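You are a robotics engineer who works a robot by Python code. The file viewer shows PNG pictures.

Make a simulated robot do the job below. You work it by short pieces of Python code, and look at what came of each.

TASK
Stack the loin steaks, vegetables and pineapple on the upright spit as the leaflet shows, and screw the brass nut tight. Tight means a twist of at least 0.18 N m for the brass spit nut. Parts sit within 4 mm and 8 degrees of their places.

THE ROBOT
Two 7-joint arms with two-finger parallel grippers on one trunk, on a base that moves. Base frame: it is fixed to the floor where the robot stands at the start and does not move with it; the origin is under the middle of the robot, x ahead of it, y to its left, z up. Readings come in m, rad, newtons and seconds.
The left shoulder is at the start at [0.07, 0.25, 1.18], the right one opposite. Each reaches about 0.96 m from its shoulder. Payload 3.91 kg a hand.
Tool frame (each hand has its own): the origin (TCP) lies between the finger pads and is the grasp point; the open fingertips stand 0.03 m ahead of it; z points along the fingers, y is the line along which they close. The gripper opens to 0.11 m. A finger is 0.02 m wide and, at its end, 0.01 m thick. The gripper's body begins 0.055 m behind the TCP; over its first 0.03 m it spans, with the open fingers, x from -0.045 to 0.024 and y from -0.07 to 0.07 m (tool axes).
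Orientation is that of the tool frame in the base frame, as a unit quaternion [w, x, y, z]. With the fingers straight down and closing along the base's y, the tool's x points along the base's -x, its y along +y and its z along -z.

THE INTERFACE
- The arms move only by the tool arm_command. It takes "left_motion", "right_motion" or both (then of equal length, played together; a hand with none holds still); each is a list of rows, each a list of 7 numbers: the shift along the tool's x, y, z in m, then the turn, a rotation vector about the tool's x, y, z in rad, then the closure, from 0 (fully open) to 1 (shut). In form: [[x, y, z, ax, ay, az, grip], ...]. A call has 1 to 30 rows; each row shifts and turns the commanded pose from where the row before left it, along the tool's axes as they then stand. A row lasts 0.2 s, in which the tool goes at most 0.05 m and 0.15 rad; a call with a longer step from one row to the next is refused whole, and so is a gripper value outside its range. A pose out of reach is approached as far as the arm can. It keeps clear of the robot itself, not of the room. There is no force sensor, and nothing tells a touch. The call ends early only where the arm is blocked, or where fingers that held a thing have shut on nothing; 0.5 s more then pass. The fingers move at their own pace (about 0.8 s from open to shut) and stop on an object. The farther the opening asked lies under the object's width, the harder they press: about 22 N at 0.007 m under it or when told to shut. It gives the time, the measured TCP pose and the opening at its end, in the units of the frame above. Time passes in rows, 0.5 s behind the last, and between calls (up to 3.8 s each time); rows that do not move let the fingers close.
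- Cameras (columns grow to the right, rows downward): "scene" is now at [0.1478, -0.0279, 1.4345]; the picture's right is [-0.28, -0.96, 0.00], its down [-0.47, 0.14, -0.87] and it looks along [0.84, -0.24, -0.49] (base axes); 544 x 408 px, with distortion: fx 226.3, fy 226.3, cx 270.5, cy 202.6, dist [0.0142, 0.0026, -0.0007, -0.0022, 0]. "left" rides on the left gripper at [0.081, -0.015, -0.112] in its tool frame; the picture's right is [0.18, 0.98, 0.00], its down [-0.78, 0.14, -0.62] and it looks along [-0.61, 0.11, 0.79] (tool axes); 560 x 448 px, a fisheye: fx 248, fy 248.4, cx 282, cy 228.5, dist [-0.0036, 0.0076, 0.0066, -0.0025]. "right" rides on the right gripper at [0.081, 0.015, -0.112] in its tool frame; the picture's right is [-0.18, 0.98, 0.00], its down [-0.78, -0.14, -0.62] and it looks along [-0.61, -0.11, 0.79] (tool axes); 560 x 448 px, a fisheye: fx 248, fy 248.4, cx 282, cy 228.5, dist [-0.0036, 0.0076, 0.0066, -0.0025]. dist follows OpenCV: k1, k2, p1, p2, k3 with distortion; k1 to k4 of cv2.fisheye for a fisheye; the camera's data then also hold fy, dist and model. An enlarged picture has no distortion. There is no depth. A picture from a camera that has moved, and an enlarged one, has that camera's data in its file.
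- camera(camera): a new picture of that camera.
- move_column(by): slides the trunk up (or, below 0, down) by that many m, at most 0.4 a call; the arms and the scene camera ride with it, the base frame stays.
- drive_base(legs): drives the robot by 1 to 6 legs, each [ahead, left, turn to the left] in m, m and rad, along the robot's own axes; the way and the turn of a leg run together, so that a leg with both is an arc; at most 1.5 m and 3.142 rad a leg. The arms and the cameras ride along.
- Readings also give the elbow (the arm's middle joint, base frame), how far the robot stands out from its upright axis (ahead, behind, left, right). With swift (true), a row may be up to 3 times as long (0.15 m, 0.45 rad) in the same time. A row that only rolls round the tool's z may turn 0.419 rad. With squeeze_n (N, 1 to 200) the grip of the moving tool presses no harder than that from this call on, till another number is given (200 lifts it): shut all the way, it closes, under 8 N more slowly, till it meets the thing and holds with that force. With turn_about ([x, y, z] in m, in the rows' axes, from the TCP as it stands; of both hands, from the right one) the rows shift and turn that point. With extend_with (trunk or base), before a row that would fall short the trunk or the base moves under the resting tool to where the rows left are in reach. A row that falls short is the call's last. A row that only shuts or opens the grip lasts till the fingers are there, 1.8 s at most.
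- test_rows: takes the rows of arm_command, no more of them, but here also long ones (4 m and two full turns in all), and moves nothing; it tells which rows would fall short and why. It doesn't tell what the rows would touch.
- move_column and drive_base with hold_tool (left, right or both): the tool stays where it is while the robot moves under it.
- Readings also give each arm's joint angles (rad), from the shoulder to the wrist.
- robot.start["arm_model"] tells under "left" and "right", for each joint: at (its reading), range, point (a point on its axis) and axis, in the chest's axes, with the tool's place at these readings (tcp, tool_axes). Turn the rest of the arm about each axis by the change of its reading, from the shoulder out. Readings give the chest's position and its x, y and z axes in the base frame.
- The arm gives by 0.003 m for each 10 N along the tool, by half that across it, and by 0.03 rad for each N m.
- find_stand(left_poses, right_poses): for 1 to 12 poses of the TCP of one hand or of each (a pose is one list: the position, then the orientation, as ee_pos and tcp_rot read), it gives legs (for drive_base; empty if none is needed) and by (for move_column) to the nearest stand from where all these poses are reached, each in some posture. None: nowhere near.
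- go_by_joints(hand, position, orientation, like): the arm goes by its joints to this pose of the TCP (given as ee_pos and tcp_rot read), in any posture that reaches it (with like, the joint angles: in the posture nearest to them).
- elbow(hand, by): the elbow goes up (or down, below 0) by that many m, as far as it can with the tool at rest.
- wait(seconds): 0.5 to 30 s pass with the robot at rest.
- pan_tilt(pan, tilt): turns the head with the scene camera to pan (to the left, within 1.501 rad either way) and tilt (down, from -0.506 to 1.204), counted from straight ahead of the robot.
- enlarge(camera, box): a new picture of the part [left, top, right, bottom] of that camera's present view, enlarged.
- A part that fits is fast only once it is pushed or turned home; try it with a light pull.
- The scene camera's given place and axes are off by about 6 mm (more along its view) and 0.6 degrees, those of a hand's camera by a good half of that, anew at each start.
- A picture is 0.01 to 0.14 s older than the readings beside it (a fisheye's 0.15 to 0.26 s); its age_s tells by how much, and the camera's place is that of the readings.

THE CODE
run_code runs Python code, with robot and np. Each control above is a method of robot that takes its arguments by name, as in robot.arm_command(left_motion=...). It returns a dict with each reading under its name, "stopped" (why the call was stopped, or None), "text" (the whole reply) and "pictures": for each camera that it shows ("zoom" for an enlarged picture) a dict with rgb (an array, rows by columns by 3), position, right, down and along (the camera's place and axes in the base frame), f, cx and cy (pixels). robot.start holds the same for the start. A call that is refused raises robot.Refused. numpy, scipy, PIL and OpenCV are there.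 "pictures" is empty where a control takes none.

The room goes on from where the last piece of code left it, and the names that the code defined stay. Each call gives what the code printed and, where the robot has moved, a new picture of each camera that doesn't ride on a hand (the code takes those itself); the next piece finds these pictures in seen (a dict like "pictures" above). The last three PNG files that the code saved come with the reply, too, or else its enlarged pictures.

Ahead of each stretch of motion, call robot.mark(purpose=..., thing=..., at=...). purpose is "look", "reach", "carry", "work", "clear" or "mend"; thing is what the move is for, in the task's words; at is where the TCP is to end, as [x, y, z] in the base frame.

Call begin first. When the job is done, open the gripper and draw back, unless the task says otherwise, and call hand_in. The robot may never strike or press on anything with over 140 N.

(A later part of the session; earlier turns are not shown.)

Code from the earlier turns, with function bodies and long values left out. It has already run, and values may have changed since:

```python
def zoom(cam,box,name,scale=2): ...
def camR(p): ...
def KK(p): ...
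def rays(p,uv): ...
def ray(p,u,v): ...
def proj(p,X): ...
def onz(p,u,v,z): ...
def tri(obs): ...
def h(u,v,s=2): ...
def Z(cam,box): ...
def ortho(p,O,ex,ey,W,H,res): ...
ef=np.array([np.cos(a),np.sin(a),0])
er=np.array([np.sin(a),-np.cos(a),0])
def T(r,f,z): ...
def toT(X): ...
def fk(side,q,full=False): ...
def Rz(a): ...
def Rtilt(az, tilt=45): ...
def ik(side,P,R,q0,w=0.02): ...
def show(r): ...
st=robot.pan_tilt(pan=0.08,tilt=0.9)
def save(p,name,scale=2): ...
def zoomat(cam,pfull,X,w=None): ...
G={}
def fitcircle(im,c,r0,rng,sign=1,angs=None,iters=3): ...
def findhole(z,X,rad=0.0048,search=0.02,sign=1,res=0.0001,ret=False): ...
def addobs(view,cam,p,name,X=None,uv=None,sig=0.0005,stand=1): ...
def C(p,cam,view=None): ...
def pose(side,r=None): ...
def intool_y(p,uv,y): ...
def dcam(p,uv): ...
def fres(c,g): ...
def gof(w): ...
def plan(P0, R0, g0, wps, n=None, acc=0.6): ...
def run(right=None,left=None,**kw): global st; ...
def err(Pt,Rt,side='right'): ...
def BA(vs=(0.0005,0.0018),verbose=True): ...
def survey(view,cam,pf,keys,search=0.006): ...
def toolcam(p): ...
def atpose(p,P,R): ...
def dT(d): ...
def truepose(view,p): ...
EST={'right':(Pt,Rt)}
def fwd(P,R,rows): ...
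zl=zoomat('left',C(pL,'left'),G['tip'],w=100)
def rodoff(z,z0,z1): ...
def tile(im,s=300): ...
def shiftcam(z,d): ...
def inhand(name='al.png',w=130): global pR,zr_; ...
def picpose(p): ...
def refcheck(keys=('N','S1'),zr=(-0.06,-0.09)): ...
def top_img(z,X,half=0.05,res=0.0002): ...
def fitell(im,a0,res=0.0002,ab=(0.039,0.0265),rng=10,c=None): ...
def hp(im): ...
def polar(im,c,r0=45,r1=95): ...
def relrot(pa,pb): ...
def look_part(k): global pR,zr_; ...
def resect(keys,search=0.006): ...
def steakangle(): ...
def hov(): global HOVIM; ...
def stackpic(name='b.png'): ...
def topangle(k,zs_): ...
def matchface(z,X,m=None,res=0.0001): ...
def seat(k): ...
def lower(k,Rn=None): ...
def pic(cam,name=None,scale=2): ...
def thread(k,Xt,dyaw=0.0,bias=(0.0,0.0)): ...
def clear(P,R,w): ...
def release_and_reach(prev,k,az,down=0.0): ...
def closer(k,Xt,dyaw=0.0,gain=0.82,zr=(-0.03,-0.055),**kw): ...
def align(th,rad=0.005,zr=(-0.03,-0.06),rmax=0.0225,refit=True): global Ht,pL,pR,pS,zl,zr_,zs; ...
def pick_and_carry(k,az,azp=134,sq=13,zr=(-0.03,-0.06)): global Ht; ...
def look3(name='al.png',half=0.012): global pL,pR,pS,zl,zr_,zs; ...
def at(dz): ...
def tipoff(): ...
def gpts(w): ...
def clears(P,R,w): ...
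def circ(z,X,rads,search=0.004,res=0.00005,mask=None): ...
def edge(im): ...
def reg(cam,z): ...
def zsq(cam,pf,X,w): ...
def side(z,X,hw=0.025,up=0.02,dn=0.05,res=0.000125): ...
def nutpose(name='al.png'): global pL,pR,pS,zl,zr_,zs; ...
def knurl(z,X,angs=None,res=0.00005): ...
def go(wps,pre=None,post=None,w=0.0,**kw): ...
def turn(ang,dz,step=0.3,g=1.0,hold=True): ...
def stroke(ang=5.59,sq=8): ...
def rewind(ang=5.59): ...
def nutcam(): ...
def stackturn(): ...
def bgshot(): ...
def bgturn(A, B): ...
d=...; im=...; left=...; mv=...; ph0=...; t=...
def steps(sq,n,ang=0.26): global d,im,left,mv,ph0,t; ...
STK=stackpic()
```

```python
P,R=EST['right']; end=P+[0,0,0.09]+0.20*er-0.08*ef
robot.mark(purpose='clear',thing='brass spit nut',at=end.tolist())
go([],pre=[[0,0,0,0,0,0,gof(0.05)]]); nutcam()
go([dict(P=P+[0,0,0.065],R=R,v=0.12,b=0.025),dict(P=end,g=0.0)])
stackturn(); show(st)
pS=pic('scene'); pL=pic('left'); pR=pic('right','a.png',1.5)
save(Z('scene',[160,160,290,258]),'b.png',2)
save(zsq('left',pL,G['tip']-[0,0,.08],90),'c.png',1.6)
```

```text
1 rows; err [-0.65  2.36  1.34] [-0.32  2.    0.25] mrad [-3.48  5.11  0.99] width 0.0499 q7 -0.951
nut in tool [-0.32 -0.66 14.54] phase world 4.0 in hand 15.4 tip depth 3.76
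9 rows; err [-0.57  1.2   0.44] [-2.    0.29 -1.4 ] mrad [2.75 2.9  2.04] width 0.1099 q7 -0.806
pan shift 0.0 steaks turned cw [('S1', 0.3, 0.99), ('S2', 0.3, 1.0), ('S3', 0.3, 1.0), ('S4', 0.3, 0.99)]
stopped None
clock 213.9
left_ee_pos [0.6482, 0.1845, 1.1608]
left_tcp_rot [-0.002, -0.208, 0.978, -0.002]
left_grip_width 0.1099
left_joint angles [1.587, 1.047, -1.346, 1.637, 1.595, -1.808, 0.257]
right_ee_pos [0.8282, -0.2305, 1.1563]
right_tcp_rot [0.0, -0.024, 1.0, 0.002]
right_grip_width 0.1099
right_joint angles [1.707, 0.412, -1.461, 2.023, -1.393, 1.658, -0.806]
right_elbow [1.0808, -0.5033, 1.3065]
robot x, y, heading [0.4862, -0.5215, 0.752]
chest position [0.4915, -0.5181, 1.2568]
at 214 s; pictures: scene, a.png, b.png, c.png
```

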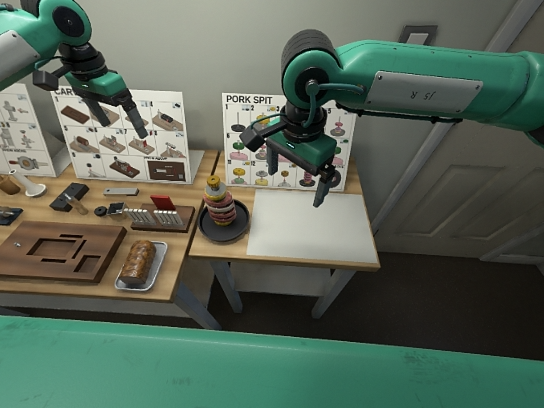

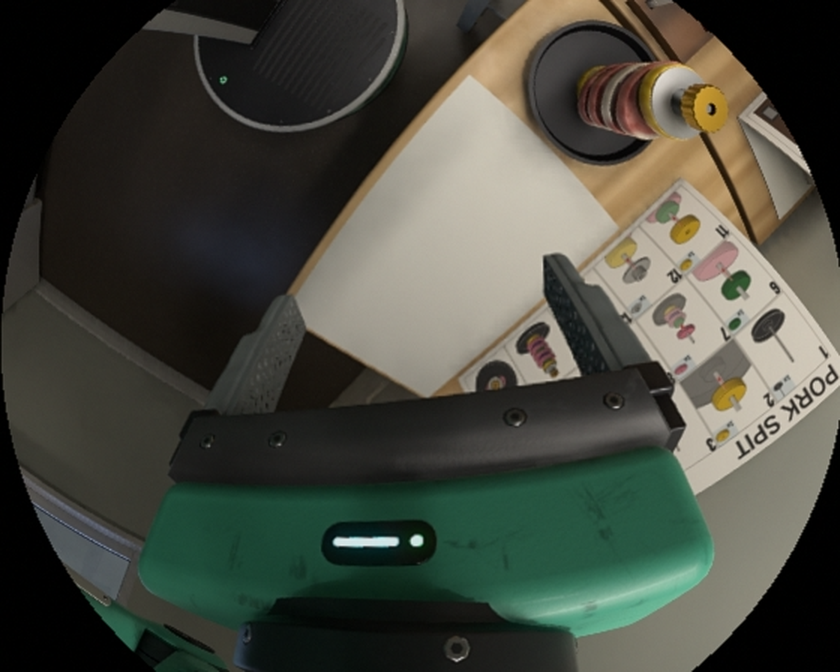

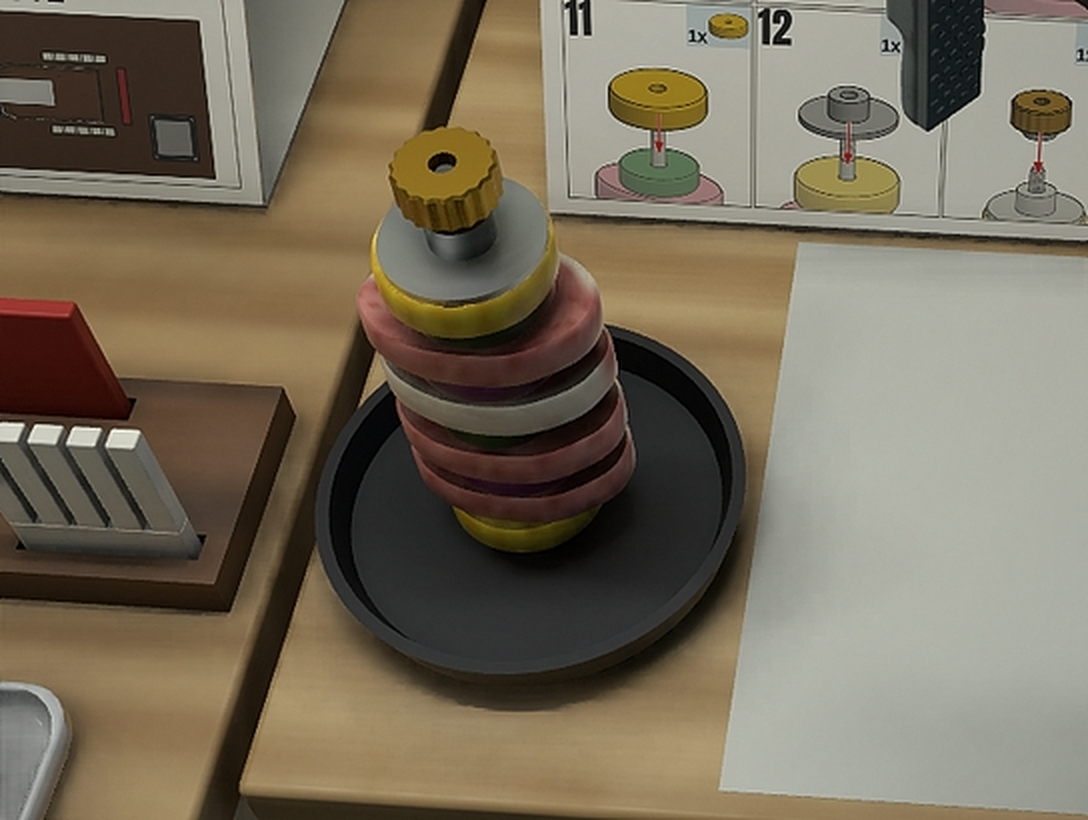

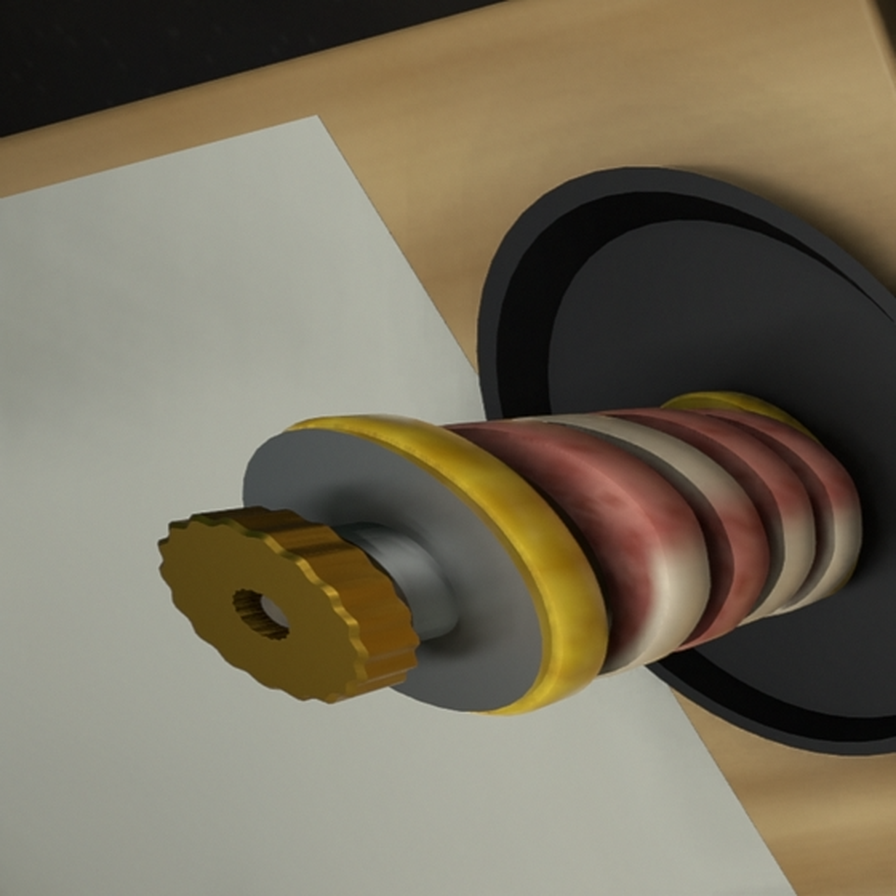

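```python
Xn=G['tip']+[0,0,0.0038]
now=stackpic(); tl=[]
for nm,z in (('stalled at 14N',zl),('last step',STK[1]),('now',now[1])):
    Xq,_=circ(z,Xn,[0.00438],0.003); b,i=knurl(z,Xq,angs=np.arange(95,215,1.0)); print(nm,dT(Xq-Xn),b[2:]); tl.append(np.clip(tile(top_img(z,Xq,0.03,0.0001),450)*1.6,0,255).astype(np.uint8))
save(np.hstack(tl),'a.png',1)
ob=[]
for z in now:
    Xq,_=circ(z,Xn,[0.00438],0.003); ob.append((z,*proj(z,Xq)[0]))
print(dT(tri(ob)[0]-G['tip']))
```

```text
stalled at 14N [ 0.55 -0.1   0.  ] (np.float64(9.5), np.float64(0.014919999999999996))
last step [-1.6   0.25  0.  ] (np.float64(4.5), np.float64(0.014859999999999998))
now [-2.5   0.45  0.  ] (np.float64(4.5), np.float64(0.014919999999999996))
[-1.15  0.78  2.98]
at 214 s; pictures: b.png, a.png
```

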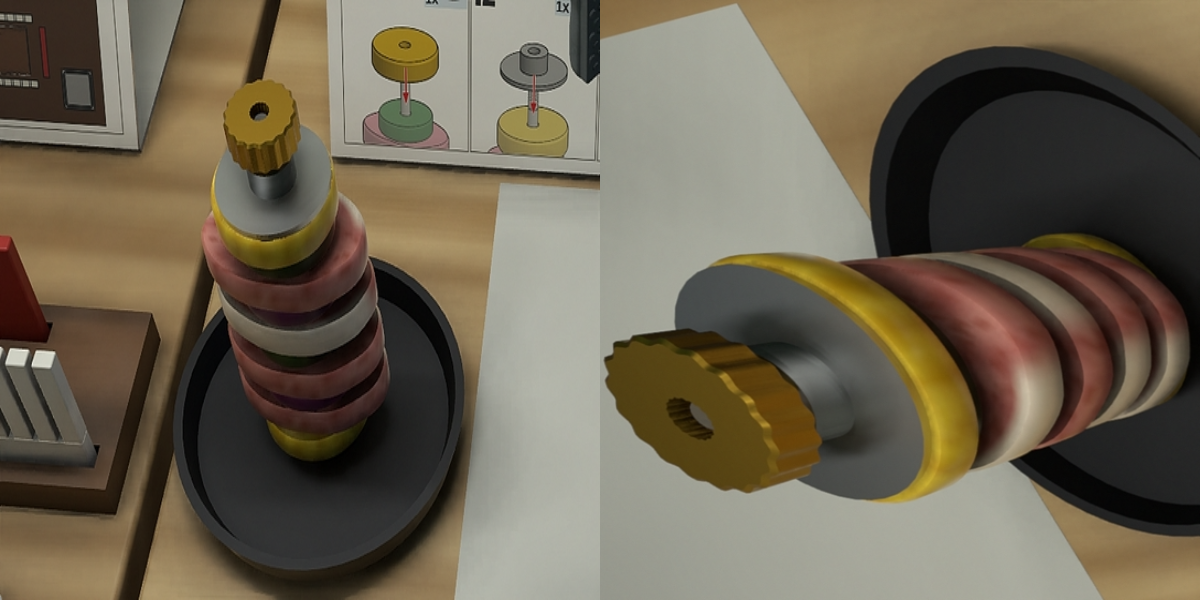

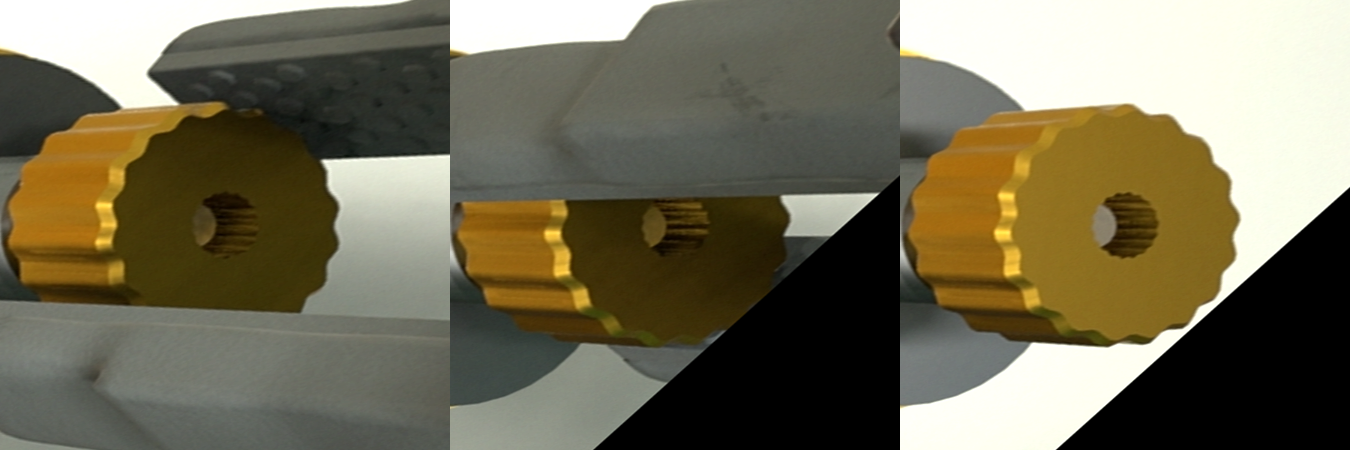

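Request:
hand_in()

```text
Handed in.
```

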